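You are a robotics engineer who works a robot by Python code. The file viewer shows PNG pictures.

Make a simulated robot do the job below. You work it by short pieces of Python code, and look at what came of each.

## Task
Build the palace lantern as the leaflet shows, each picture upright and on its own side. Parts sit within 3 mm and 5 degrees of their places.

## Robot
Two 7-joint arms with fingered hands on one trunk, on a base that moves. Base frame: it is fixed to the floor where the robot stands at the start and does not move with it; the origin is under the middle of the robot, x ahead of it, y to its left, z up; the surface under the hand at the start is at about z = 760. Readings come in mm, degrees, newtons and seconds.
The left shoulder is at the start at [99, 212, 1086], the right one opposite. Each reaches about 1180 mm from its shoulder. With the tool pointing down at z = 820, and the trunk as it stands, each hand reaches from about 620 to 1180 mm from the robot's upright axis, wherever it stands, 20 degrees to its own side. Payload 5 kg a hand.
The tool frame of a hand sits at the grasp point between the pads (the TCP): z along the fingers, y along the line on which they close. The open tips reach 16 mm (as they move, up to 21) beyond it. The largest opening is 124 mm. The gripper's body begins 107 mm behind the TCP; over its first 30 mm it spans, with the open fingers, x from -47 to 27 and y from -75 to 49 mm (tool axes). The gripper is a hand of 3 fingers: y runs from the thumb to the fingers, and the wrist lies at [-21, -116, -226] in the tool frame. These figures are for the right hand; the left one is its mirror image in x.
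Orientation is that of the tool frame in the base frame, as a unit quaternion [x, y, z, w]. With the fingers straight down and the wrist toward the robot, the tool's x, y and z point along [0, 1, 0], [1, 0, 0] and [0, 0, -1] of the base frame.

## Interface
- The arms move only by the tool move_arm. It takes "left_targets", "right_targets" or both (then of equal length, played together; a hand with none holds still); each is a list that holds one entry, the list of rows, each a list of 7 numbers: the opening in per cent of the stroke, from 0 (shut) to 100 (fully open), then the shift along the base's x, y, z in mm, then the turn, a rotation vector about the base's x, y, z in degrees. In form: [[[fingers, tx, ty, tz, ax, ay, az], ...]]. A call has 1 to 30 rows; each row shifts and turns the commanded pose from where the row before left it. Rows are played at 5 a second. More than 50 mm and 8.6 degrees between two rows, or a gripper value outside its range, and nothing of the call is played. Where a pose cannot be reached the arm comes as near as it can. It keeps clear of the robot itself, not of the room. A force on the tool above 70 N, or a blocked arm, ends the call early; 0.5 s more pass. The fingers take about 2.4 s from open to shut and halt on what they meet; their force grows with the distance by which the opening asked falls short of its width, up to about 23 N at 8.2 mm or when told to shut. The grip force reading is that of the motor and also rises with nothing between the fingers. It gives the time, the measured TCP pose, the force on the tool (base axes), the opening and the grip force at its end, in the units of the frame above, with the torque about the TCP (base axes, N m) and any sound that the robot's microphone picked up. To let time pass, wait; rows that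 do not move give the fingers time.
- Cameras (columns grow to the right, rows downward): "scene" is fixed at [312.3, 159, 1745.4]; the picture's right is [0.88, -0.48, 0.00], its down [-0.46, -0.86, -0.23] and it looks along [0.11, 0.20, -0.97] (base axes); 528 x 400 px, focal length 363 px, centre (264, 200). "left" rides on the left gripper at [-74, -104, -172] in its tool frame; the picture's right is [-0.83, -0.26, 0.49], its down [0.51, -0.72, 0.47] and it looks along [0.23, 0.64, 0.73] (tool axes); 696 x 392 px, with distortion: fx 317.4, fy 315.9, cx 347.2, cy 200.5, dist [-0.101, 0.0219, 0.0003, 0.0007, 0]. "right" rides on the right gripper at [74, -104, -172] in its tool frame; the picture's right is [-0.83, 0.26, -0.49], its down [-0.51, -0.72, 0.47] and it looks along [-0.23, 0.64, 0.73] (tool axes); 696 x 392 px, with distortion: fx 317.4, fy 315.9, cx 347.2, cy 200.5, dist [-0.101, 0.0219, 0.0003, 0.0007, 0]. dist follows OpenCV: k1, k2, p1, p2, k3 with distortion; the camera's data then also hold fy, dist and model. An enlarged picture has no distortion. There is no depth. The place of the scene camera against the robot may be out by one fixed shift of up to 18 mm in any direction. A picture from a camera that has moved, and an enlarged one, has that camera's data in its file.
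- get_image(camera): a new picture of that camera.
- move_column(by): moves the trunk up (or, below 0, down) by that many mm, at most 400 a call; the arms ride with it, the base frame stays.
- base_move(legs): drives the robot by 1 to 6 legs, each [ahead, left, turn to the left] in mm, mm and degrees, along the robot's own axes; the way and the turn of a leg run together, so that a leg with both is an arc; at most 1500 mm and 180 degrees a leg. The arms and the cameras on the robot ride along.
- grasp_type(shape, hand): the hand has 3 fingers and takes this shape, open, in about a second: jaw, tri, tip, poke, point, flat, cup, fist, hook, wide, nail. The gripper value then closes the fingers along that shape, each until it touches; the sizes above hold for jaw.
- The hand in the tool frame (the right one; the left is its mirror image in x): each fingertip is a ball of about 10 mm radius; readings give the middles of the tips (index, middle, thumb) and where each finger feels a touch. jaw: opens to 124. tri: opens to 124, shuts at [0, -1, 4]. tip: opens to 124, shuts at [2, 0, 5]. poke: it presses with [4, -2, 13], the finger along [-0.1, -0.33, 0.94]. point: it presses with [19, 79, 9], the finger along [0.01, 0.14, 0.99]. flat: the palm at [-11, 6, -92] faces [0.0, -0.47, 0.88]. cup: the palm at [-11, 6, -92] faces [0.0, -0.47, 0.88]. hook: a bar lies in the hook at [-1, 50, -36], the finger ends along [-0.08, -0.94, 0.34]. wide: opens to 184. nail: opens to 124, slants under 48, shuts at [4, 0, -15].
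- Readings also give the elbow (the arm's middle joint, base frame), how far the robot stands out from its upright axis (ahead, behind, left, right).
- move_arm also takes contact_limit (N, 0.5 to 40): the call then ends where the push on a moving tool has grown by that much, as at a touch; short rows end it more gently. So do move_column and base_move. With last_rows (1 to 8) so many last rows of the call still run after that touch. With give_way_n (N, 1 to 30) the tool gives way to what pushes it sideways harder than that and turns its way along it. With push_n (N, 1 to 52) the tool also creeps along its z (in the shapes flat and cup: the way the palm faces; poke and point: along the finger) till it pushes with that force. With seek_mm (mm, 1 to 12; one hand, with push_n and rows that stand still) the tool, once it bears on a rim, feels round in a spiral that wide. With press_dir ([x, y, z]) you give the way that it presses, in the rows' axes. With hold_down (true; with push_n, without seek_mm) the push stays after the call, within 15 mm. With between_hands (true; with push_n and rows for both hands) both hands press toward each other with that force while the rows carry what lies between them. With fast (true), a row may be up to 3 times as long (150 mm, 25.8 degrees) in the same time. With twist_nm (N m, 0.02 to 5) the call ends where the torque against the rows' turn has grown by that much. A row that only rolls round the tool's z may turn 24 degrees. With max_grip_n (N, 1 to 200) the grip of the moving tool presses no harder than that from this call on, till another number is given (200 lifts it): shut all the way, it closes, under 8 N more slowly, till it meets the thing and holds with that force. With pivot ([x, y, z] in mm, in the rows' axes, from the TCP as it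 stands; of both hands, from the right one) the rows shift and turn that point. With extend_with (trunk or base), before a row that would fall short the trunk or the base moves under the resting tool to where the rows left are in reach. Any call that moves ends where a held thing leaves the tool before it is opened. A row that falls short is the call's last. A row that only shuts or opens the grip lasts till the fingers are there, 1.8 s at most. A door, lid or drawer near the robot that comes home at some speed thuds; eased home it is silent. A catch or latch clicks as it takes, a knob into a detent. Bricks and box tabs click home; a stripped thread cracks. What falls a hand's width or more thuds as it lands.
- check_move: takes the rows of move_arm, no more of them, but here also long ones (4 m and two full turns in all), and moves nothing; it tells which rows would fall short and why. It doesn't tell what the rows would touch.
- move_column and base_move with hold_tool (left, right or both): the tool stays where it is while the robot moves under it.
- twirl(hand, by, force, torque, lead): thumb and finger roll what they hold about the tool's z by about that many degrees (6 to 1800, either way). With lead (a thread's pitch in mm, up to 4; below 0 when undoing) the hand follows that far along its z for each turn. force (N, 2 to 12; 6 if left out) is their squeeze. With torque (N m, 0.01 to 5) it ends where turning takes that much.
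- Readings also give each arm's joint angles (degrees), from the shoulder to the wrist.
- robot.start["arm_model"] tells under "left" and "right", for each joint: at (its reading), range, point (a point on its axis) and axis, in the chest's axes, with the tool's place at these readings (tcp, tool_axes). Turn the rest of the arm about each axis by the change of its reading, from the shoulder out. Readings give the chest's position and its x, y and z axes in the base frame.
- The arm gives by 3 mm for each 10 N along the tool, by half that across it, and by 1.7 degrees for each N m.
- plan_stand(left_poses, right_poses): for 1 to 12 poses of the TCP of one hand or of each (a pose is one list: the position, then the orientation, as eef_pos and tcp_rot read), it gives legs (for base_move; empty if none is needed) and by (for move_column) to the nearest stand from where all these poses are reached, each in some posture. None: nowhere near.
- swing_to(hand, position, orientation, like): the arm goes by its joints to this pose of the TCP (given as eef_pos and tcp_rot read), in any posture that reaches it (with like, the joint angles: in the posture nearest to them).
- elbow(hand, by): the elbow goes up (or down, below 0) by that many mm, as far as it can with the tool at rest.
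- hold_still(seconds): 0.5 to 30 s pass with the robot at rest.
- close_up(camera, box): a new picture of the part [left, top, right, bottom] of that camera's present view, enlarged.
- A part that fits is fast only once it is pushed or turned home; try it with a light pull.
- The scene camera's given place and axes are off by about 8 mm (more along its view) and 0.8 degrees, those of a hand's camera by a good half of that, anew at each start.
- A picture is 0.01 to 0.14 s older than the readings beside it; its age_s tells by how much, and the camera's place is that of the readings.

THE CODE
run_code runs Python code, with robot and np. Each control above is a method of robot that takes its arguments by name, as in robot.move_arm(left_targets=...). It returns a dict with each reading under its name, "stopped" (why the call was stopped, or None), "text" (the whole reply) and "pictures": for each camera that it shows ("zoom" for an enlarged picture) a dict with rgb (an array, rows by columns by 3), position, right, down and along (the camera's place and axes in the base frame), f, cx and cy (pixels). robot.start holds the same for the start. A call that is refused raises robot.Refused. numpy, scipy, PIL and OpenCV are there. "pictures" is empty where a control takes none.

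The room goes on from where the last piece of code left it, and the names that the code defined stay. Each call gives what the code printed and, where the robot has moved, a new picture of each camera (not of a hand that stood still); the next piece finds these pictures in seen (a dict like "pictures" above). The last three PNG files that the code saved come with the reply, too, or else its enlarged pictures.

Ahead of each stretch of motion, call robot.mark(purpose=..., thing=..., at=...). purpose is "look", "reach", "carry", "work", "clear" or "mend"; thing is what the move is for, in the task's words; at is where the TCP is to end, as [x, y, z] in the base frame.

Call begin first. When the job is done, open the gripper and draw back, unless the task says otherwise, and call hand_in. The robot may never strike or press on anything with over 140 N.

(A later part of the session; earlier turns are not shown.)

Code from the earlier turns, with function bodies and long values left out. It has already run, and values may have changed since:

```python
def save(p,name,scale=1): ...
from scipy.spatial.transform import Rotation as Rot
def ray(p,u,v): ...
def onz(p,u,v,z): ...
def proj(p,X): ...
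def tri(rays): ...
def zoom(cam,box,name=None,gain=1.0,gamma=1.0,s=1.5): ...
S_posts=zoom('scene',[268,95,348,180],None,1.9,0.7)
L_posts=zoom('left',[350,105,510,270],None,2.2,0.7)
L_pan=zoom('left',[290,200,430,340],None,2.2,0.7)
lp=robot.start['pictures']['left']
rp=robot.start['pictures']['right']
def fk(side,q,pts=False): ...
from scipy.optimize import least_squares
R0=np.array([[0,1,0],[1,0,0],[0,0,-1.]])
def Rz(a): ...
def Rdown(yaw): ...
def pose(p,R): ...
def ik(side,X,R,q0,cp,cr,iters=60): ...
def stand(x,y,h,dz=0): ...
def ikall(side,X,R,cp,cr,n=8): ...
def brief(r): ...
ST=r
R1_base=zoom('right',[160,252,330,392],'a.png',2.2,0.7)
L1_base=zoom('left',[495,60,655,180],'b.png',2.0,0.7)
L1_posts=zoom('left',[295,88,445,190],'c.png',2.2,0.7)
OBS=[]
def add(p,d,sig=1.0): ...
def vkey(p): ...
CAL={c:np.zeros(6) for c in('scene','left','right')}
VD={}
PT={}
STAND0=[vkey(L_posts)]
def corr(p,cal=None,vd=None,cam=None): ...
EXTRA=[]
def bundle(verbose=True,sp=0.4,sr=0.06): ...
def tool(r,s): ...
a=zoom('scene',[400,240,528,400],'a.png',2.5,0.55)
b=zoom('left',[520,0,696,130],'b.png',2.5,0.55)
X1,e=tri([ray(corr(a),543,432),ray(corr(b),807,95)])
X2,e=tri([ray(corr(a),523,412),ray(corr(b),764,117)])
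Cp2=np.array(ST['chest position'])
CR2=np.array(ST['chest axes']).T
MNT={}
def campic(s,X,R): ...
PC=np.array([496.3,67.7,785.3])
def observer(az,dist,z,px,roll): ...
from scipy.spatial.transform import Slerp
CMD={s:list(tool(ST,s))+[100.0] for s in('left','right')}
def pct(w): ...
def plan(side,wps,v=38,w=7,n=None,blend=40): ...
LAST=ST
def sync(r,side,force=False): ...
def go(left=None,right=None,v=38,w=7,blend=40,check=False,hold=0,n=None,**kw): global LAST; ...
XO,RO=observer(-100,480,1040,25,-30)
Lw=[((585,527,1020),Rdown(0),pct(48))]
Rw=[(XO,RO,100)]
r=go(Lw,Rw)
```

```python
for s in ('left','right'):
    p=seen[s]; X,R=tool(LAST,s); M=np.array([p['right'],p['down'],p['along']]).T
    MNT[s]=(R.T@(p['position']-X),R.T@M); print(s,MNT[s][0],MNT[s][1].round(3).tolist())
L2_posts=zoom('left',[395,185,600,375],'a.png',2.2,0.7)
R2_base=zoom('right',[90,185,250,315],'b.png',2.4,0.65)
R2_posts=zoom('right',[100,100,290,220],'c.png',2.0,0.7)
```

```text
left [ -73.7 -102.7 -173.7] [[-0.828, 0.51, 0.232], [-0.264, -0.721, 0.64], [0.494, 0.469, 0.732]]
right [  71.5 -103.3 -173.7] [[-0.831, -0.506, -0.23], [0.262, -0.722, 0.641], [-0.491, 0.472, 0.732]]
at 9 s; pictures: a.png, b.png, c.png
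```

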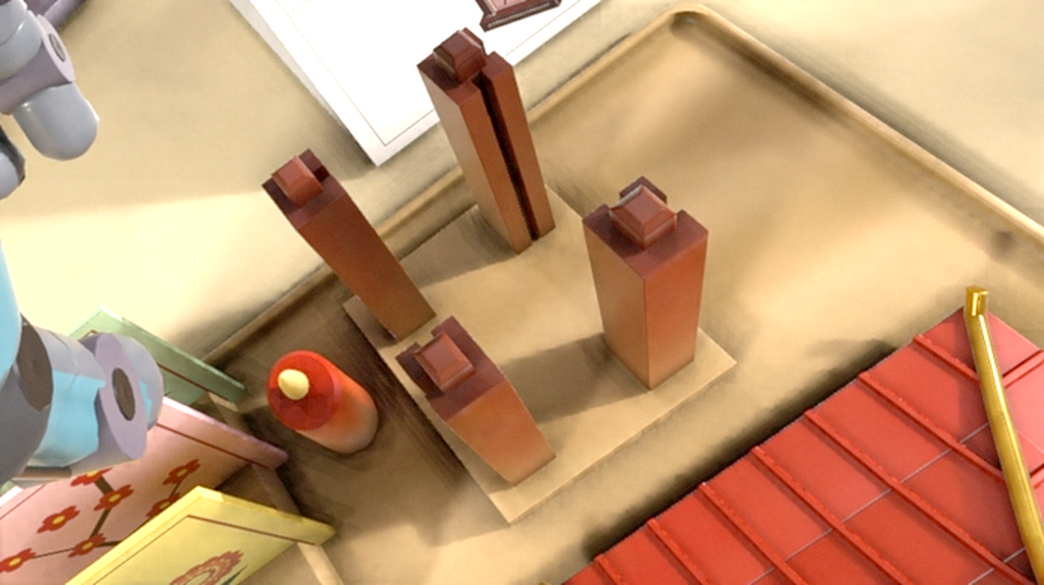

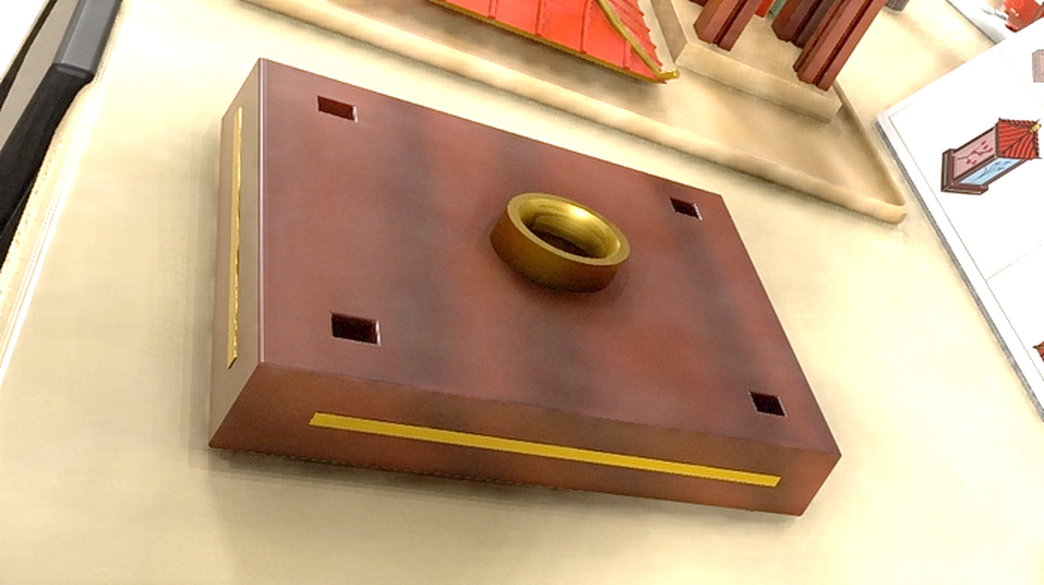

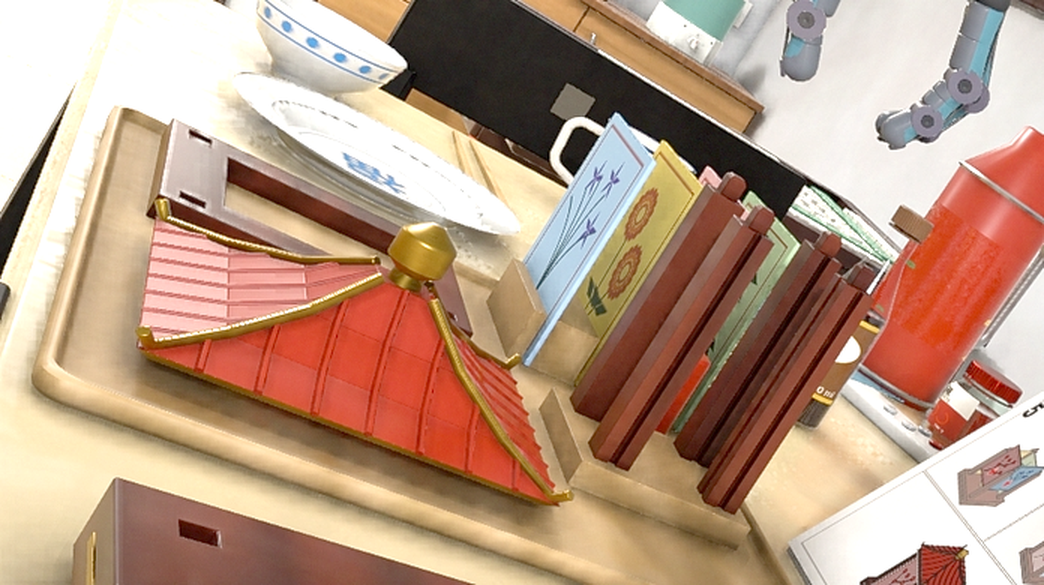

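```python
r=robot.get_image(camera='left'); print(r['text'])
for s in ('left',):
    p=r['pictures'][s]; print(p['position'],seen[s]['position'],L2_posts['position'])
add(L2_posts,dict(pA=(438,354),pB=(640,208),pC=(458,43),pD=(293,175),flame=(290,380),holdNR=(736,363),holdNL=(509,522),yTR=(199,488),gTR=(103,309),rFR=(977,291)),1.3)
add(R2_base,dict(cNL=(261,58),cFL=(722,194),cFR=(841,455),cNR=(262,362),hNL=(337,109),hFL=(686,208.5),hFR=(767,404),hNR=(355.5,329),ring=(568,229),rFR=(678,74)))
add(R2_posts,dict(pA=(736,177),pB=(765,210),pD=(833,236),pC=(867,268),bTR=(652,158),bTL=(617,113),yTL=(665,141),rNR=(144,331),rNL=(162,202),rFR=(569,495),fNL=(201,138),fNR=(193,199)),1.3)
bundle()
```

```text
taken
[ 484.7  455.9 1192.5] [ 484.7  455.9 1192.5] [ 484.7  455.9 1192.5]
scene [ 312.  159. 1745.] rms 0.6 []
right [ 323.  122. 1392.] rms 0.5 []
left [  32.  307. 1373.] rms 0.4 []
scene [ 312.  159. 1745.] rms 0.4 []
left [  32.  307. 1373.] rms 0.5 []
right [ 323.  122. 1392.] rms 1.0 [('pA', [0.2, -2.4]), ('yTR', [-2.7, 1.1])]
right [ 323.  122. 1392.] rms 0.5 []
scene [ 312.  159. 1745.] rms 0.8 []
left [ 346.  450. 1190.] rms 1.7 [('pB', [-2.8, -0.2]), ('flame', [2.5, 0.9]), ('holdNR', [-2.3, -1.3]), ('holdNL', [-1.4, 2.3])]
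left [  32.  307. 1373.] rms 0.7 []
left [ 346.  450. 1190.] rms 0.6 []
scene [ 312.  159. 1745.] rms 0.7 []
scene [ 312.  159. 1745.] rms 0.6 []
left [  32.  307. 1373.] rms 0.7 []
left [ 485.  456. 1192.] rms 2.0 [('pC', [-0.1, 2.7]), ('flame', [-7.2, -2.8])]
right [ 416. -402. 1039.] rms 0.7 []
right [ 416. -402. 1039.] rms 1.3 [('bTR', [3.2, 3.7])]
scene [7.78, -2.64, 15.86, 0.39, -0.38, 0.04] [2.13, 2.17, 2.1, 0.12, 0.1, 0.09]
left [-2.48, 1.09, -3.29, 0.23, -0.01, 0.13] [1.31, 2.23, 1.5, 0.1, 0.1, 0.09]
right [-1.29, -1.8, -1.02, 0.39, -0.21, -0.03] [2.04, 1.38, 1.3, 0.1, 0.09, 0.08]
('left', np.float64(32.4), np.float64(307.2), np.float64(1373.0)) [-0.1, 0.06, -0.32, -0.02, 0.05, -0.01]
('left', np.float64(346.5), np.float64(450.2), np.float64(1190.0)) [1.05, -1.36, 3.47, -0.02, 0.02, 0.15]
('left', np.float64(484.7), np.float64(455.9), np.float64(1192.5)) [0.02, 0.01, 0.07, 0.01, -0.07, -0.01]
('right', np.float64(323.0), np.float64(122.1), np.float64(1392.5)) [0.12, -0.03, 0.12, -0.01, -0.05, 0.03]
('right', np.float64(416.2), np.float64(-402.2), np.float64(1039.2)) [-0.09, 0.01, -0.15, -0.03, 0.04, 0.0]
bTL [492.8, 663.0, 917.7]; bTR [515.0, 547.5, 917.7]; cFL [556.6, 177.4, 792.3]; cFR [599.4, 7.9, 792.2]; cNL [386.6, 134.8, 792.3]; cNR [429.5, -34.9, 792.3]; fFL [438.1, 659.4, 779.8]; fFR [461.5, 531.4, 779.8]; fNL [310.1, 636.0, 779.7]; fNR [333.5, 508.0, 779.8]; fiFL [426.3, 641.5, 779.7]; fiFR [443.8, 543.4, 779.7]; fiNL [327.7, 623.5, 779.7]; fiNR [345.8, 525.3, 779.7]; flame [586.6, 529.9, 854.0]; gTL [592.8, 681.7, 917.7]; gTR [614.2, 565.8, 917.7]; hFL [540.4, 150.1, 792.3]; hFR [572.2, 23.9, 792.3]; hNL [414.2, 118.4, 792.3]; hNR [446.0, -7.8, 792.3]; holdFR [643.5, 405.6, 782.8]; holdNL [526.3, 486.9, 780.4]; holdNR [545.0, 387.8, 782.4]; kTL [559.5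, 675.5, 917.7]; kTR [581.7, 560.4, 917.7]; pA [547.6, 471.0, 943.8]; pB [558.9, 410.4, 943.8]; pC [623.5, 421.8, 943.8]; pD [611.5, 482.7, 943.8]; rFL [502.7, 487.7, 786.8]; rFR [536.5, 313.6, 786.8]; rNL [328.3, 454.0, 786.9]; rNR [362.1, 279.5, 786.9]; ring [492.8, 71.1, 804.2]; yTL [526.3, 669.1, 917.7]; yTR [548.7, 554.0, 917.7]
sd [1.2 1.4 2. ] [1.4 1.6 1.9] spacing 130.11478554261706
at 9 s; pictures: none, as the robot has not moved
```

```python
def camM(p):
    M=np.array([p['right'],p['down'],p['along']]).T; U,_,Vt=np.linalg.svd(M); return U@Vt
SAMP={'left':[(robot.start,lp),(ST,L1_base),(LAST,seen['left'])],'right':[(robot.start,rp),(ST,R1_base),(LAST,seen['right'])]}
Fm=np.diag([-1,1,1.])
def fit_mount():
    Rs=[]
    for s in SAMP:
        for r_,p in SAMP[s]:
            X,R=tool(r_,s); m=R.T@camM(p)
            Rs.append(m if s=='left' else Fm@m@Fm)
    Rm=Rot.from_matrix(Rs); mean=Rm.mean()
    print('spread',(Rm*mean.inv()).as_rotvec(degrees=True).round(2).tolist())
    MNT['left']=(np.array([-74,-104,-172.]),mean.as_matrix()); MNT['right']=(np.array([74,-104,-172.]),Fm@mean.as_matrix()@Fm)
    print(mean.as_matrix().round(4).tolist())
fit_mount()
def tool_of(p,s):
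    R=camM(p)@MNT[s][1].T; return np.array(p['position'])-R@MNT[s][0],R
def rv(R): return Rot.from_matrix(R@R0.T).as_rotvec(degrees=True).round(2).tolist()
for s in SAMP:
    for r_,p in SAMP[s]:
        X,R=tool_of(p,s); print(s,X,X-r_[s+'_eef_pos'],rv(R))
def onvert(p,u,v,xy):
    o,d=ray(corr(p),u,v); t=((np.array(xy[:2])-o[:2])@d[:2])/(d[:2]@d[:2]); X=o+t*d; return X,np.linalg.norm(X[:2]-xy[:2]).round(1)
print('plate bottom',onvert(R2_base,208,447,PT['cNR']),onvert(R2_base,801,515,PT['cFR']),onvert(L1_base,433,537,PT['cNL']))
print('flame',tri([ray(corr(S_posts),257,119),ray(corr(L_posts),329,409),ray(corr(L1_posts),429,373)]))
print('candle top',tri([ray(corr(S_posts),253,149),ray(corr(L2_posts),304,389),ray(corr(L_pan),620,119)]))
L2_c=zoom('left',[395,285,480,360],'a.png',2.2,0.7)
L2_f=zoom('left',[290,190,400,360],'b.png',2.2,0.7)
R2_h=zoom('right',[225,35,315,135],'c.png',1.5,0.7)
X,R=tool_of(L2_f,'left')
for p in (L2_f,R2_h): print([proj(corr(p),X+R@np.array(t)) for t in LAST['left_fingertips']])
```

```text
spread [[0.2, 0.01, -0.09], [-0.09, -0.09, -0.05], [0.03, 0.17, 0.1], [-0.05, -0.01, -0.02], [-0.03, -0.0, 0.08], [-0.05, -0.08, -0.02]]
[[-0.8304, 0.507, 0.2312], [-0.2626, -0.722, 0.6401], [0.4915, 0.4708, 0.7327]]
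left [ 450.3  524.4 1018. ] [ 0.4  2.2 -0.4] [0.01, 0.03, 0.09]
left [ 120.5  401.  1201.8] [0.8 1.3 1.7] [0.16, -0.34, 11.49]
left [ 588.3  529.8 1020.2] [1.3 0.6 1.8] [-0.15, 0.03, 0.22]
right [ 700.9  135.7 1038.7] [ 2.   0.7 -0.5] [-0.07, -0.13, -0.02]
right [ 440.2   70.9 1220.7] [ 0.2  0.  -0.1] [0.17, -0.19, 11.53]
right [ 549.  -242.7  986.3] [ 1.9 -1.2  1.8] [25.07, -38.23, 68.87]
plate bottom (array([429.1, -34.8, 764.4]), np.float64(0.4)) (array([599.7,   7.7, 764.9]), np.float64(0.4)) (array([386.6, 134.9, 766.8]), np.float64(0.1))
flame (array([588. , 530.8, 852.6]), [0.2, 0.5, 0.3])
candle top (array([587.3, 530.4, 827.5]), [0.8, 0.8, 0.4])
[array([523.7, 114.6]), array([439.7, 159.6]), array([577. , 419.3])]
[array([534.6, 514.1]), array([528.8, 508.5]), array([418. , 431.1])]
at 9 s; pictures: a.png, b.png, c.png
```

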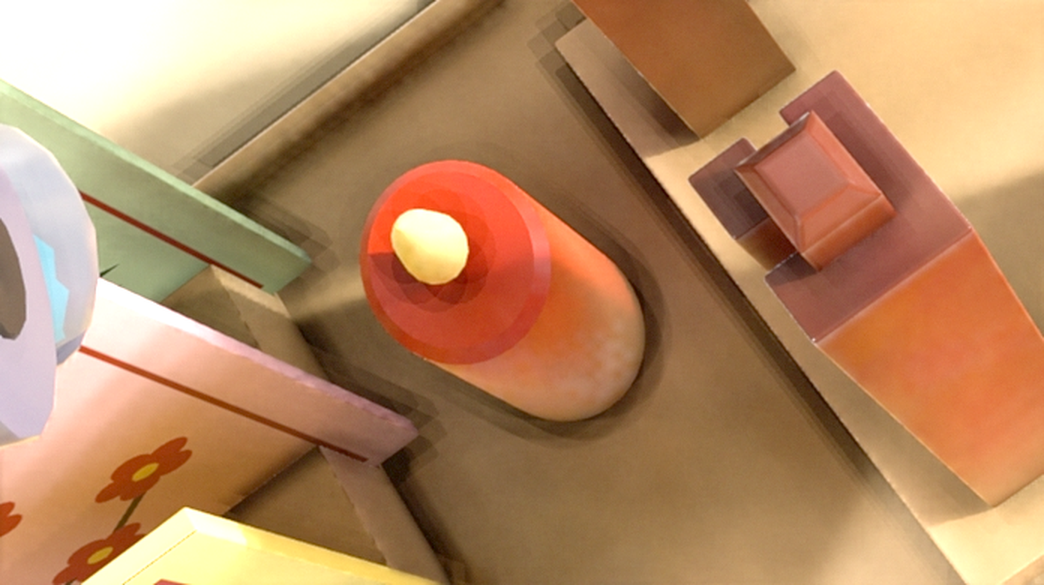

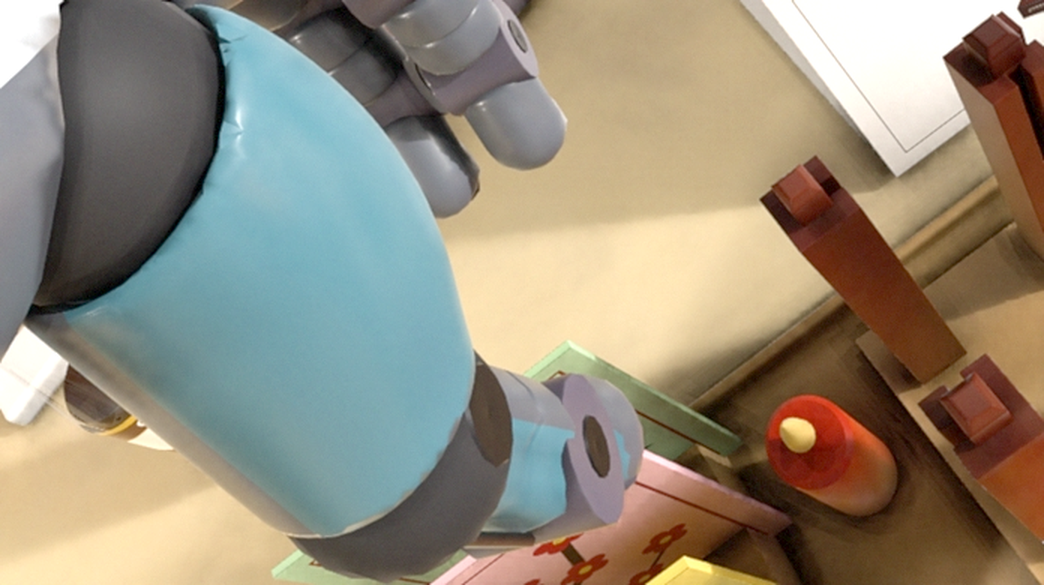

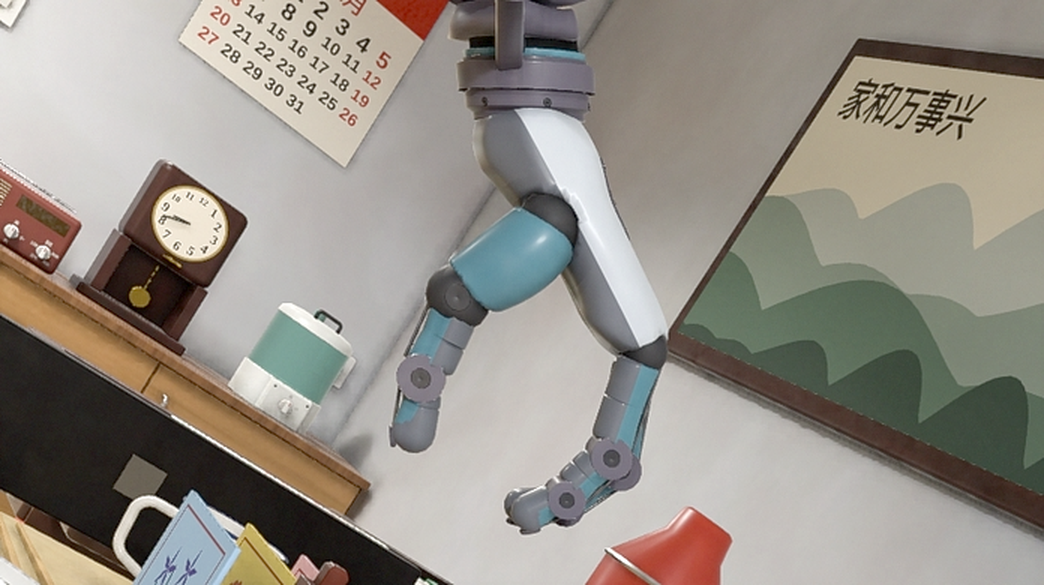

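```python
def onplane(p,u,v,P0,N):
    o,d=ray(corr(p),u,v); return o+d*((np.array(P0)-o)@N)/(d@N)
XL,RL=tool_of(L2_f,'left')
for n,(u,v),x in [('itip',(530,512),-8),('DIP',(566,502),-20),('PIP',(612,458),-22),('MCP',(645,350),-15),('ttip',(415,428),0),('IP',(421,378),-12),('tMCP',(455,298),-15),('CMC',(550,215),-15),('palm',(575,265),-15)]:
    print(n,RL.T@(onplane(R2_h,u,v,XL+RL[:,0]*x,RL[:,0])-XL))
OBS[:]=[o for o in OBS if not(o[0] is L2_posts and o[1]=='flame') and not (o[0] is R2_posts and o[1]=='bTR')]
add(L2_c,dict(pA=(805,174),yTR=(186,508)),2.0)
add(L2_f,dict(gTR=(568,341),gTL=(273,579)),1.5)
bundle(False)
CAND=tri([ray(corr(S_posts),253,149),ray(corr(L2_c),455,261),ray(corr(L_pan),620,119)])[0]
print(CAND, 'dia',np.linalg.norm(onz(corr(L2_c),360,262,CAND[2]-2)-onz(corr(L2_c),551,266,CAND[2]-2)))
print('post A top face',[onz(corr(L2_c),u,v,PT['pA'][2]-10) for u,v in [(835,71),(975,231),(815,343),(688,181)]])
U=Rz(11)
for n in ('gTR','kTR','yTR','bTR','pA','pD'): print(n,U.T@(PT[n]-CAND))
```

```text
itip [-8.  30.5  4.8]
DIP [-20.   40.1 -10. ]
PIP [-22.  47. -42.]
MCP [-15.   33.1 -96.5]
ttip [ -0.  -36.9   2.3]
IP [-12.  -48.7 -19.8]
tMCP [-15.  -55.5 -61. ]
CMC [ -15.   -39.4 -120.4]
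palm [ -15.   -17.4 -108.8]
[587.3 530.  827.8] dia 29.97503696711919
post A top face [array([558. , 463.1, 933.9]), array([538.7, 459.2, 933.9]), array([535.3, 478.4, 933.9]), array([554.3, 482.1, 933.9])]
gTR [33.6 29.7 89.8]
kTR [ 0.5 30.5 89.8]
yTR [-33.   30.4  89.7]
bTR [-67.3  30.7  89.7]
pA [-50.3 -50.8 116.1]
pD [ 14.6 -51.5 116.1]
at 9 s; pictures: none, as the robot has not moved
```

```python
def now(side):
    p=robot.get_image(camera=side)['pictures'][side]; return tool_of(p,side)
def resync(side='left'):
    X,R=now(side); print('resync',side,X,'shift',X-CMD[side][0],'rv',rv(R),'drot',Rot.from_matrix(R@CMD[side][1].T).as_rotvec(degrees=True).round(2).tolist()); CMD[side][0]=X; CMD[side][1]=R
    return X,R
resync('left'); resync('right')
Rc=Rot.from_rotvec(Rz(3)@[1.5,0,0],degrees=True).as_matrix()@Rdown(3)
Xc=np.array([CAND[0],CAND[1],816])-Rc@[3.3,-0.4,4]
print(Xc,Rc@[0,0,-100])
robot.mark(purpose='reach',thing='candle',at=list(Xc))
go([(Xc+[0,0,110],Rc,pct(46))],v=30)
X,R=now('left'); print(X-CMD['left'][0],rv(R),rv(Rc))
a=zoom('left',[260,150,520,392],'a.png',2.2,0.7)
b=zoom('scene',[230,50,330,150],'b.png',1.6,0.7)
```

```text
resync left [ 588.3  529.8 1020.2] shift [3.3 2.8 0.2] rv [-0.15, 0.03, 0.22] drot [-0.15, 0.03, 0.22]
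resync right [ 549.  -242.7  986.3] shift [ 4.5  2.1 -0.7] rv [25.07, -38.23, 68.87] drot [-0.07, -0.19, -0.32]
[587.9 526.6 819.9] [  0.1  -2.6 100. ]
stopped: None t 10.3
left [585.7, 525.6, 928.3] rv [1.3, 0.0, 2.75] F [0.0, -0.1, 1.0] T [0.0, 0.01, -0.01] w 46.3 g 0.0
right [547.1, -241.4, 984.5] rv [24.96, -38.24, 68.87] F [0.9, -0.1, 0.7] T [0.02, -0.01, 0.02] w 123.8 g 0.1
 err left [-2.2 -1.  -1.6] q [-52.2, 132.3, 45.6, 56.3, 127.5, -30.4, -16.2] tips [[-9.0, 32.4, 5.3], [15.2, 32.1, 4.8], [0.0, -34.3, 3.5]]
["left joints allow a turn about the tool's z of: [40.0, -100.0]"]
[-0.3  1.1 -2.8] [1.33, -0.28, 2.78] [1.5, 0.04, 3.0]
at 10 s; pictures: scene, left, a.png, b.png
```

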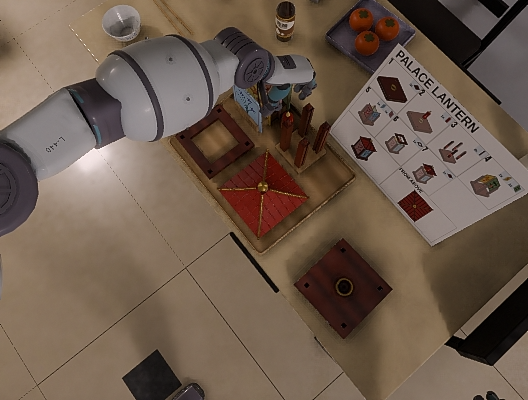

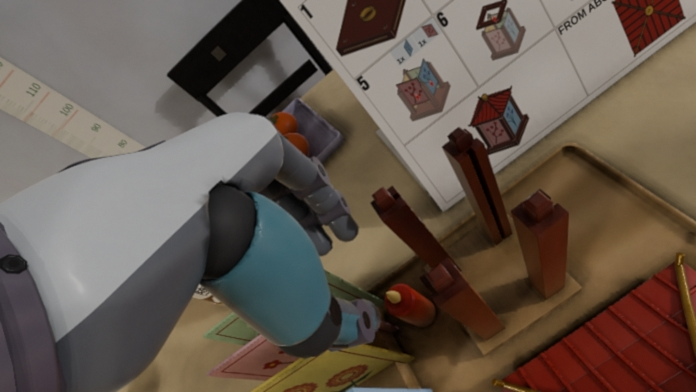

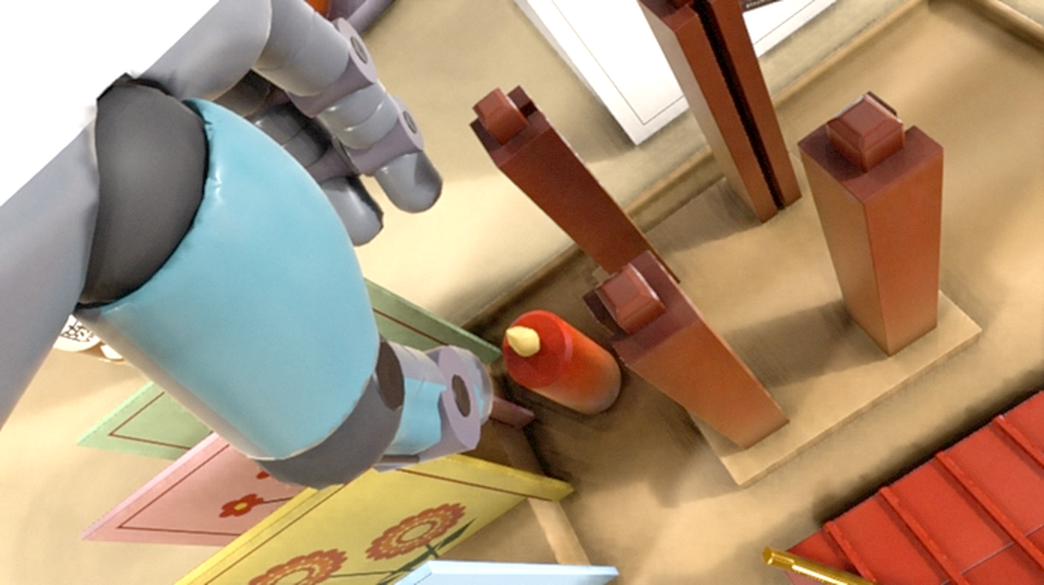

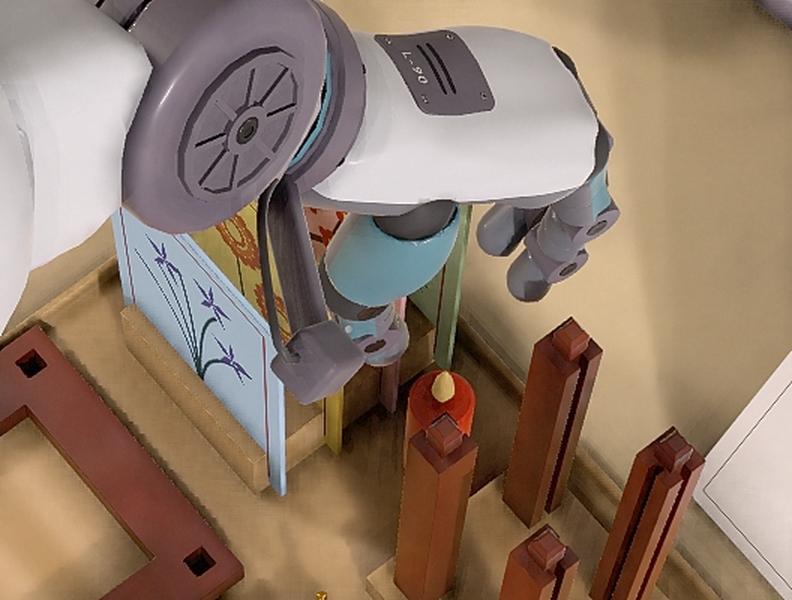

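```python
add(a,dict(pA=(622,286),pB=(866,118),pD=(493,103),holdNR=(980,334),holdNL=(742,487),bTR=(429,561),kTL=(82,539),gTL=(79,444),rFL=(767,555)),1.5)
bundle(False,1.0,0.1)
print({c:CAL[c].round(2).tolist() for c in CAL},PT['hFL'],np.linalg.norm(PT['hFL']-PT['hFR']))
def true_tool(p):
    q=corr(p); s=p['cam']; M=camM(q)@Rot.from_rotvec(np.radians(CAL[s][3:])).as_matrix().T
    pos=q['position']-M@CAL[s][:3]; R=M@MNT[s][1].T
    return pos-R@MNT[s][0],R
X,R=true_tool(a); print(X,rv(R)); print(true_tool(L2_f)[0])
CAND=tri([ray(corr(S_posts),253,149),ray(corr(L2_c),455,261),ray(corr(L_pan),620,119),ray(corr(a),537,349)]);print(CAND);CAND=CAND[0]
print('tips proj',[proj(corr(a),X+R@np.array(t)) for t in LAST['left_fingertips']],[proj(corr(b),X+R@np.array(t)) for t in LAST['left_fingertips']])
```

```text
{'scene': [7.6, -1.48, 15.89, 0.45, -0.33, 0.03], 'left': [-2.48, 0.88, -3.36, 0.31, 0.02, 0.15], 'right': [-1.03, -0.82, -0.74, 0.42, -0.2, -0.02]} [541.  149.8 791.8] 130.1749516078551
[587.5 527.6 927.3] [1.3, -0.3, 2.7]
[ 588.6  530.  1019.8]
(array([587.8, 530.2, 827.1]), [0.9, 0.5, 0.3, 0.4])
tips proj [array([415.9, 174.9]), array([355.3, 210.6]), array([450.4, 379.4])] [array([536.4, 277. ]), array([504.4, 230.6]), array([386.3, 334.8])]
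at 10 s; pictures: none, as the robot has not moved
```

```python
TIPO=[]
def addtip(pobs,pl,vec,u,v,sig): TIPO.append((pobs,pl,np.array(vec,float),u,v,sig))
addtip(L2_f,L2_f,[-8.3,33.3,4.6],520,122,4); addtip(a,a,[-8.6,32.3,5],411,182,3)
addtip(R2_h,L2_f,[-8.3,33.3,4.6],529,512,2); addtip(R2_h,L2_f,[0.3,-35,3],414,429,1.5)
addtip(b,a,[-8.6,32.3,5],529,280,2); addtip(b,a,[15,32.3,4.8],497,235,2)
def tool_vd(p,vd):
    s=p['cam']; M=Rot.from_rotvec(np.radians(vd[3:])).as_matrix()@camM(p); R=M@MNT[s][1].T
    return np.array(p['position'])+vd[:3]-R@MNT[s][0],R
import inspect
def bundle(verbose=True,sp=1.0,sr=0.1):
    names=sorted({o[1] for o in OBS}); views=sorted({vkey(o[0]) for o in OBS if o[0]['cam']!='scene'})
    for n in names:
        if n not in PT:
            rs=[ray(corr(o[0]),o[2],o[3]) for o in OBS if o[1]==n]
            PT[n]=tri(rs)[0] if len({vkey(o[0]) for o in OBS if o[1]==n})>1 else rs[0][0]+rs[0][1]*(915-rs[0][0][2])/rs[0][1][2]
    cams=['scene','left','right']
    x0=np.concatenate([CAL[c] for c in cams]+[VD.get(v,np.zeros(6)) for v in views]+[PT[n] for n in names])
    pics={}
    for o in OBS: pics.setdefault(id(o[0]),[]).append(o)
    KEY={i:vkey(o[0][0]) for i,o in pics.items()}
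    def unpack(x):
        return {c:x[6*i:6*i+6] for i,c in enumerate(cams)},{v:x[18+6*i:24+6*i] for i,v in enumerate(views)},{n:x[18+6*len(views)+3*i:21+6*len(views)+3*i] for i,n in enumerate(names)}
    Z=np.zeros(6)
    def res(x,rep=False):
        C,V,P=unpack(x); out=[]
        for i,os_ in pics.items():
            p=os_[0][0]; q=corr(p,C[p['cam']],V.get(KEY[i],Z))
            e=np.atleast_2d(proj(q,[P[o[1]] for o in os_]))-np.array([[o[2],o[3]] for o in os_])
            out.append((e/np.array([o[4] for o in os_])[:,None]).ravel())
            if rep and np.abs(e).max()>2.5: print(p['cam'],np.round(p['position']),'rms %.1f'%np.sqrt((e**2).mean()),[(o[1],d.round(1).tolist()) for o,d in zip(os_,e) if np.abs(d).max()>2.5])
        for po,pl,vec,u,v,sig in TIPO:
            X,R=tool_vd(pl,V.get(vkey(pl),Z)); e=proj(corr(po,C[po['cam']],V.get(vkey(po),Z)),X+R@vec)-[u,v]; out.append(e/sig)
            if rep: print('tip',po['cam'],e)
        out+= [C['scene']/[12,12,12,.6,.6,.6],C['left']/[3,3,3,.35,.35,.35],C['right']/[3,3,3,.35,.35,.35]]
        for v in views: out.append(V[v]/([2,2,1.3,.15,.15,.2] if v in STAND0 else [sp]*3+[sr]*3))
        for grp in (['hFL','hFR','hNR','hNL','cFL','cFR','cNR','cNL'],['fFL','fFR','fNR','fNL','fiFL','fiFR','fiNR','fiNL'],['pA','pB','pC','pD'],['bTR','yTR','kTR','gTR','bTL','yTL','kTL','gTL'],['rFL','rFR','rNR','rNL']):
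            z=np.array([P[n][2] for n in grp]); out.append((z-z.mean())/0.15)
        sq=[]
        for g in 'hf':
            a_=[P[g+k] for k in('FL','FR','NR','NL')]
            sq+=[np.linalg.norm(a_[i]-a_[i-1]) for i in range(4)]+[np.linalg.norm(a_[i]-a_[i+2])/2**.5 for i in range(2)]
        sq=np.array(sq); out.append((sq-sq.mean())/0.1)
        for f in EXTRA: out.append(np.atleast_1d(f(P)))
        return np.concatenate(out)
    s=least_squares(res,x0,loss='soft_l1',f_scale=2.0,x_scale='jac',max_nfev=15)
    C,V,P=unpack(s.x); CAL.update(C); VD.update(V); PT.update(P)
    if verbose:
        res(s.x,True)
        cov=np.linalg.pinv(s.jac.T@s.jac); sd=unpack(np.sqrt(np.diag(cov)))
        for c in cams: print(c,CAL[c].round(2).tolist(),sd[0][c].round(2).tolist())
        for v in views: print(v[0],np.array(v[1:4]),VD[v].round(2).tolist())
        print('; '.join('%s %s'%(n,PT[n].round(1).tolist()) for n in names)); print('sd',sd[2]['hFL'],sd[2]['pA'],'spacing',np.linalg.norm(PT['hFL']-PT['hFR']))
def true_tool(p): return tool_vd(p,VD.get(vkey(p),np.zeros(6)))
L3=a
bundle()
X,R=true_tool(L3); print(X,rv(R))
CAND=tri([ray(corr(S_posts),253,149),ray(corr(L2_c),455,261),ray(corr(L_pan),620,119),ray(corr(L3),537,349)]);print(CAND);CAND=CAND[0]
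```

```text
right [ 323.  122. 1392.] rms 0.9 [('pA', [0.1, -2.6])]
left [ 346.  450. 1190.] rms 1.4 [('holdNR', [-2.6, -0.5])]
scene [ 312.  159. 1745.] rms 1.0 [('yTR', [3.1, 1.2])]
left [ 485.  456. 1192.] rms 2.0 [('yTR', [-1.5, 3.4])]
left [ 485.  456. 1192.] rms 2.6 [('gTR', [1.7, 3.1]), ('gTL', [0.9, -3.8])]
left [ 487.  445. 1097.] rms 1.7 [('holdNR', [1.2, -3.2]), ('kTL', [-0.2, -3.3]), ('gTL', [-2.6, -2.0])]
tip left [3.9 2.8]
tip left [3.8 0.3]
tip right [1.5 0.3]
tip right [-1.3 -0.3]
tip scene [ 0.6 -2.2]
tip scene [ 1.9 -2.4]
scene [9.13, -2.22, 15.91, 0.45, -0.31, 0.12] [1.69, 2.16, 1.75, 0.13, 0.1, 0.1]
left [-2.72, -1.11, -2.01, 0.36, 0.06, 0.22] [0.69, 0.65, 0.93, 0.11, 0.11, 0.11]
right [-0.25, -1.23, -0.09, 0.39, -0.13, 0.02] [1.45, 1.37, 1.47, 0.12, 0.11, 0.1]
left [  32.4  307.2 1373. ] [-0.51, 0.38, -0.86, -0.01, 0.06, 0.04]
left [ 346.5  450.2 1190. ] [1.14, -1.19, 3.34, 0.02, 0.04, 0.18]
left [ 484.7  455.9 1192.5] [-0.06, 0.13, -0.35, 0.02, -0.07, -0.02]
left [ 486.6  444.8 1096.8] [-0.51, -0.07, 0.43, -0.03, -0.01, -0.07]
right [ 323.   122.1 1392.5] [0.85, 0.32, 0.18, 0.04, -0.07, 0.02]
right [ 416.2 -402.2 1039.2] [-0.07, -0.48, -0.62, -0.06, 0.01, -0.0]
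bTL [495.8, 662.5, 917.5]; bTR [518.2, 546.9, 917.5]; cFL [558.9, 176.5, 792.4]; cFR [601.3, 7.0, 792.3]; cNL [388.8, 134.2, 792.3]; cNR [431.5, -35.5, 792.3]; fFL [441.2, 658.8, 779.9]; fFR [464.4, 530.8, 779.9]; fNL [313.1, 635.5, 779.8]; fNR [336.4, 507.5, 779.8]; fiFL [429.4, 640.9, 779.8]; fiFR [446.7, 542.8, 779.8]; fiNL [330.8, 623.0, 779.8]; fiNR [348.7, 524.8, 779.8]; flame [590.7, 529.8, 852.8]; gTL [595.5, 681.2, 917.5]; gTR [617.5, 565.2, 917.5]; hFL [542.7, 149.3, 792.4]; hFR [574.2, 23.1, 792.3]; hNL [416.4, 117.8, 792.3]; hNR [448.0, -8.5, 792.4]; holdFR [646.3, 404.7, 782.7]; holdNL [528.9, 485.9, 781.0]; holdNR [547.6, 387.1, 782.0]; kTL [562.3, 675.0, 917.5]; kTR [584.8, 559.6, 917.5]; pA [550.1, 470.1, 944.0]; pB [561.3, 409.4, 944.1]; pC [625.9, 420.8, 944.1]; pD [614.2, 481.7, 944.0]; rFL [505.7, 487.1, 786.8]; rFR [538.9, 312.8, 786.8]; rNL [331.1, 453.6, 786.9]; rNR [364.6, 279.0, 786.9]; ring [494.9, 70.4, 804.2]; yTL [529.3, 668.6, 917.5]; yTR [551.9, 553.2, 917.5]
sd [0.9 1.  1. ] [0.7 0.8 0.9] spacing 130.11172027918283
[587.3 527.5 927.5] [1.3, -0.29, 2.71]
(array([590.1, 529.4, 827.7]), [0.9, 0.5, 0.3, 0.5])
at 10 s; pictures: none, as the robot has not moved
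```

```python
CMD['left'][0]=X.copy(); CMD['left'][1]=R
Xc=np.array([CAND[0],CAND[1],816.5])-Rc@[3.2,-0.8,4]
print(Xc)
robot.mark(purpose='reach',thing='candle',at=list(Xc))
r=go([(Xc+[0,0,85],Rc,pct(45)),(Xc,Rc,pct(45))],v=15,blend=5,contact_limit=4)
a=zoom('left',[260,150,520,392],'a.png',2.2,0.7)
```

```text
[591.  526.2 820.4]
stopped: None t 15.2
left [591.0, 525.3, 821.6] rv [1.54, 0.41, 3.08] F [1.0, -0.3, 0.4] T [-0.01, -0.02, 0.04] w 46.3 g 0.0
right [547.2, -241.3, 984.3] rv [24.96, -38.24, 68.87] F [-0.3, -0.3, 0.0] T [0.02, 0.01, 0.0] w 123.8 g 0.0
 err left [-0.  -0.9  1.2] q [-64.6, 135.8, 50.2, 48.3, 132.2, -26.1, -22.2] tips [[-9.0, 32.4, 5.3], [15.2, 32.1, 4.8], [0.0, -34.3, 3.5]]
["left joints allow a turn about the tool's z of: [10.0, -20.0]"]
at 15 s; pictures: scene, left, a.png
```

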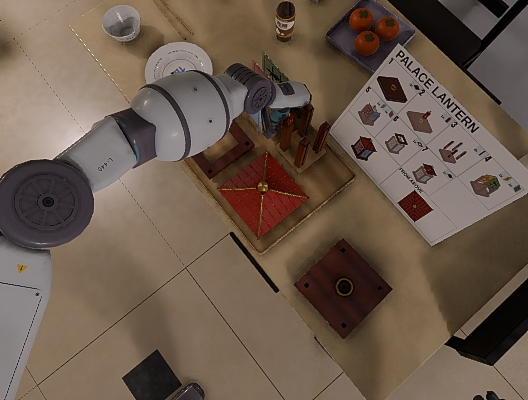

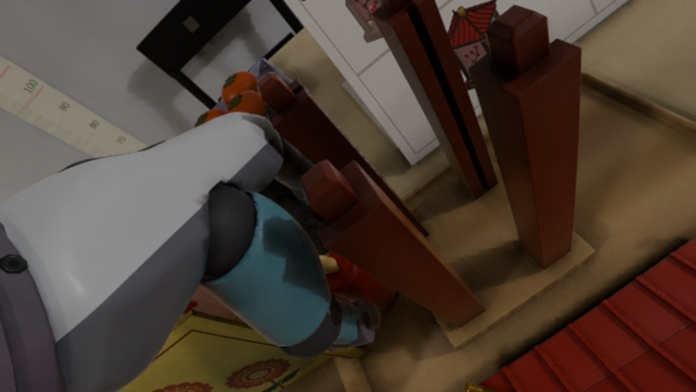

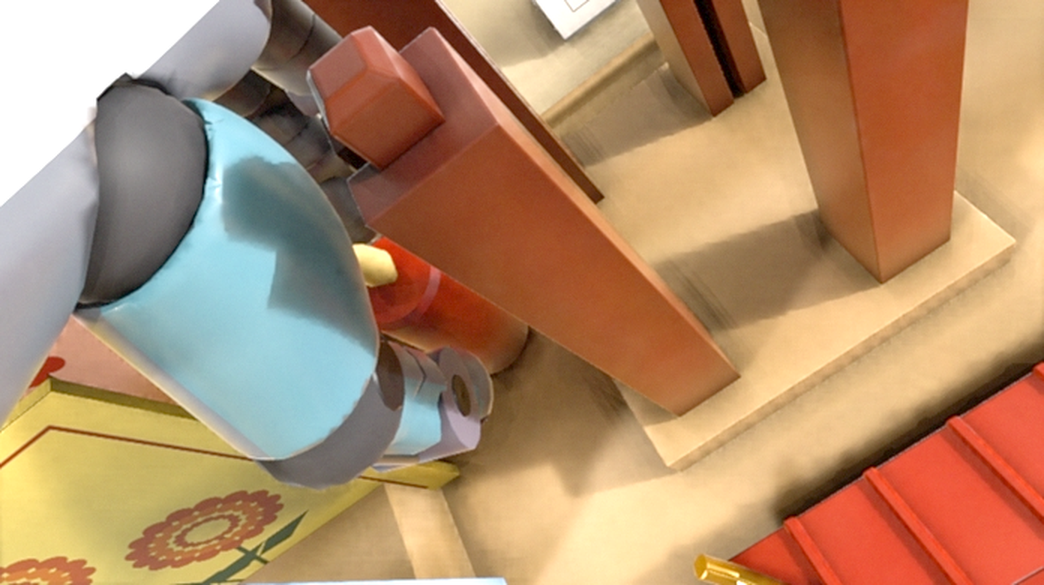

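```python
def grip(g,n=1,**kw):
    global LAST
    r=robot.move_arm(left_targets=[[[g,0,0,0,0,0,0]]*n],**kw); CMD['left'][2]=g; LAST=r; sync(r,'left'); brief(r)
    print([l for l in r['text'].split('\n') if 'finger' in l or 'touch' in l or 'sound' in l or 'feel' in l]); return r
r=grip(0,1,max_grip_n=12); print(r['text'])
a=zoom('left',[260,150,520,392],'a.png',2.2,0.7)
```

```text
stopped: None t 16.7
left [590.9, 525.5, 821.9] rv [1.54, 0.41, 3.08] F [-0.3, 0.2, 0.5] T [0.01, -0.01, -0.01] w 24.2 g 5.5
right [547.1, -241.3, 984.4] rv [24.96, -38.24, 68.87] F [0.0, -0.5, -0.6] T [0.01, -0.04, -0.01] w 123.8 g 0.0
['left_fingertips: [[-8.8, 20.2, 4.0], [14.8, 16.2, 4.8], [-0.5, -26.5, 4.3]]', 'left_touch: [-, [10.7, 9.4, 4.6], [1.0, -16.7, 3.9]]', 'right_fingertips: [[8.5, 71.4, 4.3], [-15.8, 72.4, 5.2], [-0.2, -71.9, 1.8]]']
time_s: 16.7
left_eef_pos: [590.9, 525.5, 821.9]
left_tcp_rot: [0.688, 0.726, 0.007, -0.012]
left_wrist_force: [-0.3, 0.2, 0.5]
left_mean force: [0.02, 0.0, -0.12]
left_ft_torque: [0.01, -0.01, -0.01]
left_width: 24.2
left_grip_force: 5.5
left_shape: jaw
left_fingertips: [[-8.8, 20.2, 4.0], [14.8, 16.2, 4.8], [-0.5, -26.5, 4.3]]
left_touch: [-, [10.7, 9.4, 4.6], [1.0, -16.7, 3.9]]
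left_joint angles: [-64.6, 135.7, 50.2, 48.4, 132.1, -26.0, -22.2]
left_elbow: [97.4, 400.3, 1241.0]
right_eef_pos: [547.1, -241.3, 984.4]
right_tcp_rot: [0.142, 0.92, 0.357, 0.075]
right_wrist_force: [0.0, -0.5, -0.6]
right_mean force: [-0.02, -0.04, 0.06]
right_ft_torque: [0.01, -0.04, -0.01]
right_width: 123.8
right_grip_force: 0.0
right_shape: jaw
right_fingertips: [[8.5, 71.4, 4.3], [-15.8, 72.4, 5.2], [-0.2, -71.9, 1.8]]
right_joint angles: [60.4, 59.2, -41.5, 102.4, 129.4, -31.8, -67.9]
right_elbow: [144.0, -747.8, 1061.9]
left joints allow a turn about the tool's z of: [10.0, -20.0]
trunk travel left (down, up): [-455.0, 109.0]
robot x, y, heading: [-215.3, -197.8, 11.5]
stands out: [1004.0, 260.0, 665.0, 705.0]
chest position: [-169.0, -189.1, 1272.3]
chest axes: [[0.8874, 0.1803, -0.4243], [-0.1991, 0.98, 0.0], [0.4158, 0.0845, 0.9055]]
at 17 s; pictures: scene, left, a.png
```

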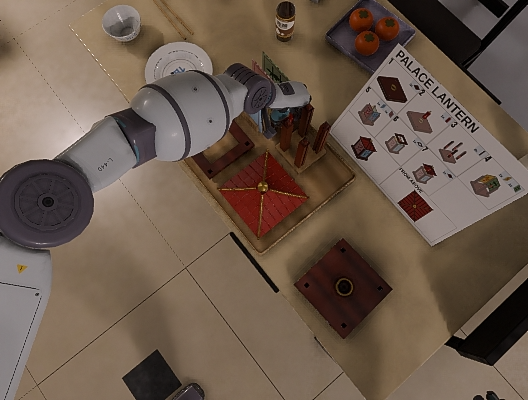

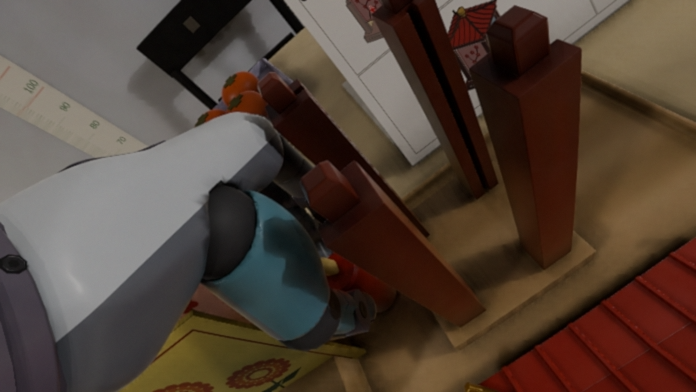

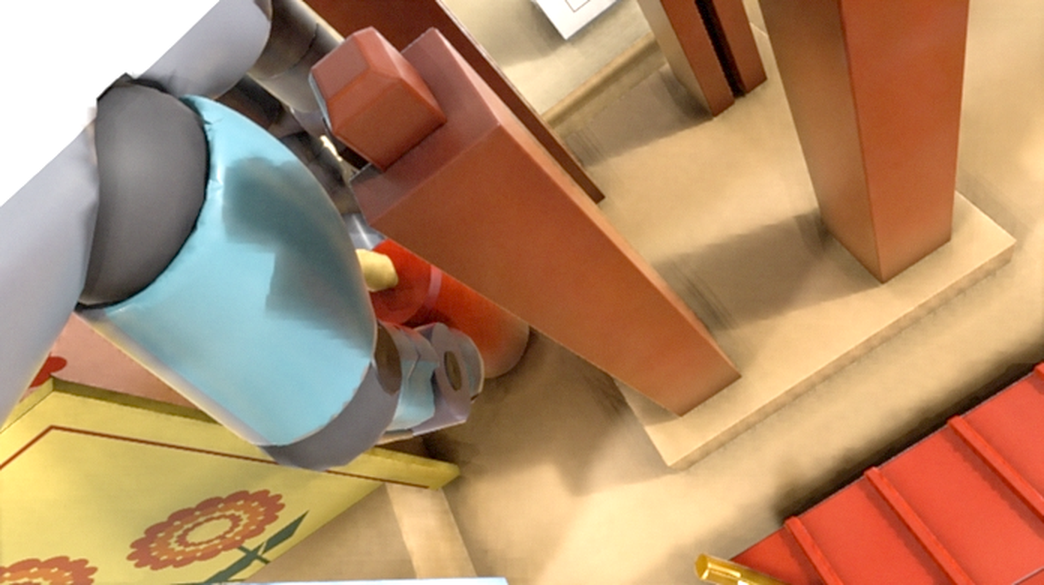

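```python
robot.mark(purpose='carry',thing='candle',at=[495,70,885])
grip(0,2)
Rp=Rz(-38)@Rc
Xp=np.array([PT['ring'][0],PT['ring'][1],875])-Rp@[3.3,-1.9,4]
W=[(Xc+[0,0,110],Rc,0),(Xc+[0,0,215],Rc,0),(np.array([545,330,1035.]),Rz(-19)@Rc,0),(Xp+[0,0,60],Rp,0),(Xp,Rp,0)]
go(W,v=32,blend=25,check=True)
```

```text
stopped: None t 17.4
left [590.9, 525.3, 821.7] rv [1.54, 0.41, 3.08] F [-0.3, -0.2, -0.1] T [-0.02, -0.03, -0.03] w 23.5 g 8.9
right [547.1, -241.3, 984.3] rv [24.96, -38.24, 68.87] F [-0.3, 0.2, 0.6] T [0.0, 0.03, -0.01] w 123.8 g 0.0
['left_fingertips: [[-8.4, 19.4, 3.5], [15.9, 17.8, 4.4], [-0.1, -24.0, 2.8]]', 'left_touch: [[-5.7, 11.2, 3.9], [11.3, 10.7, 5.1], [0.2, -16.3, 2.9]]', 'right_fingertips: [[8.5, 71.4, 4.3], [-15.8, 72.4, 5.2], [-0.2, -71.9, 1.8]]']
26 every row is in reach
left fingertips at the last pose, as now bent (base frame): [[504.0, 48.0, 875.0], [517.0, 69.0, 874.0], [474.0, 80.0, 876.0]]
at 17 s; pictures: scene
```

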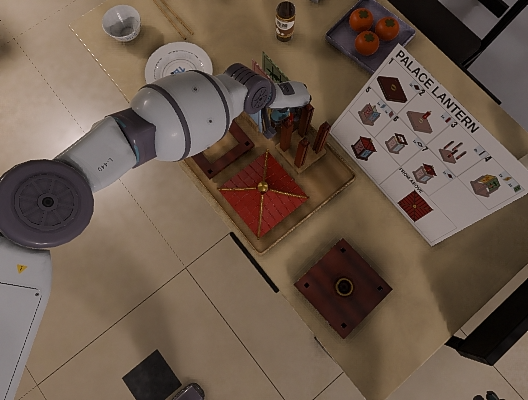

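```python
def plan(side,wps,v=38,w=7,n=None,blend=40):
    K=[tuple(CMD[side])]+[(np.array(x[0],float),x[1],x[2]) for x in wps]; V=[x[3] if len(x)>3 else v for x in wps]
    L=[max(np.linalg.norm(b[0]-a[0])/vv,np.degrees(Rot.from_matrix(b[1]@a[1].T).magnitude())/w,1e-3) for a,b,vv in zip(K,K[1:],V)]
    T=np.r_[0,np.cumsum(L)]; tot=T[-1]
    sl=Slerp(T,Rot.from_matrix([k[1] for k in K])); Pk=np.array([k[0] for k in K]); G=[k[2] for k in K]
    if n is None: n=int(np.ceil(tot+min(2,tot*0.6)))
    n=max(n,1); a=min(max(n-tot,0),n/2,3) if n>1 else 0
    def s_of(t):
        if a<1e-6: return t/n
        vv=1/(n-a)
        return vv*t*t/(2*a) if t<a else (1-vv*(n-t)**2/(2*a) if t>n-a else vv*(t-a/2))
    def pos(t):
        h=min(blend/v,t,tot-t); ts=np.linspace(t-h,t+h,9)
        return np.array([np.interp(ts,T,Pk[:,i]).mean() for i in range(3)])
    rows=[];pp,pr=K[0][0],K[0][1]
    for i in range(1,n+1):
        t=min(s_of(i)*tot,tot); p=pos(t); R=sl(t).as_matrix()
        rows.append([float(np.clip(np.interp(t,T,G),0,100))]+list(map(float,p-pp))+list(map(float,Rot.from_matrix(R@pr.T).as_rotvec(degrees=True)))); pp,pr=p,R
    return rows,[K[-1][0],K[-1][1],K[-1][2]]
W[0]=W[0]+(18,)
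print(len(plan('left',W,35,7,None,25)[0]))
r=go(W,v=35,blend=25); print(r['left_elbow'],r.get('left_touch'))
L4=zoom('left',[300,180,560,392],'a.png',2.4,0.65)
R4=zoom('right',[130,140,270,270],'b.png',2.4,0.65)
```

```text
27
stopped: None t 23.1
left [493.8, 64.6, 878.4] rv [1.73, 0.25, -34.82] F [-0.1, 0.2, 0.3] T [0.01, 0.0, -0.01] w 21.9 g 8.8
right [547.2, -241.1, 984.5] rv [24.96, -38.24, 68.87] F [-0.2, 0.2, 0.8] T [0.01, 0.02, 0.0] w 123.8 g 0.1
 err left [-0.7 -1.9 -0.5] q [-47.8, 140.9, 46.5, 102.3, 78.3, -21.2, 24.8] tips [[-8.4, 18.1, 4.9], [15.2, 18.2, 4.2], [0.7, -24.0, 2.9]]
['left_touch: [[-4.7, 11.0, 4.7], [12.3, 10.8, 3.8], [0.8, -15.6, 3.5]]', "left joints allow a turn about the tool's z of: [0.0, 0.0]"]
[123.7, 372.5, 1352.2] [[-4.7, 11.0, 4.7], [12.3, 10.8, 3.8], [0.8, -15.6, 3.5]]
at 23 s; pictures: scene, left, a.png, b.png
```

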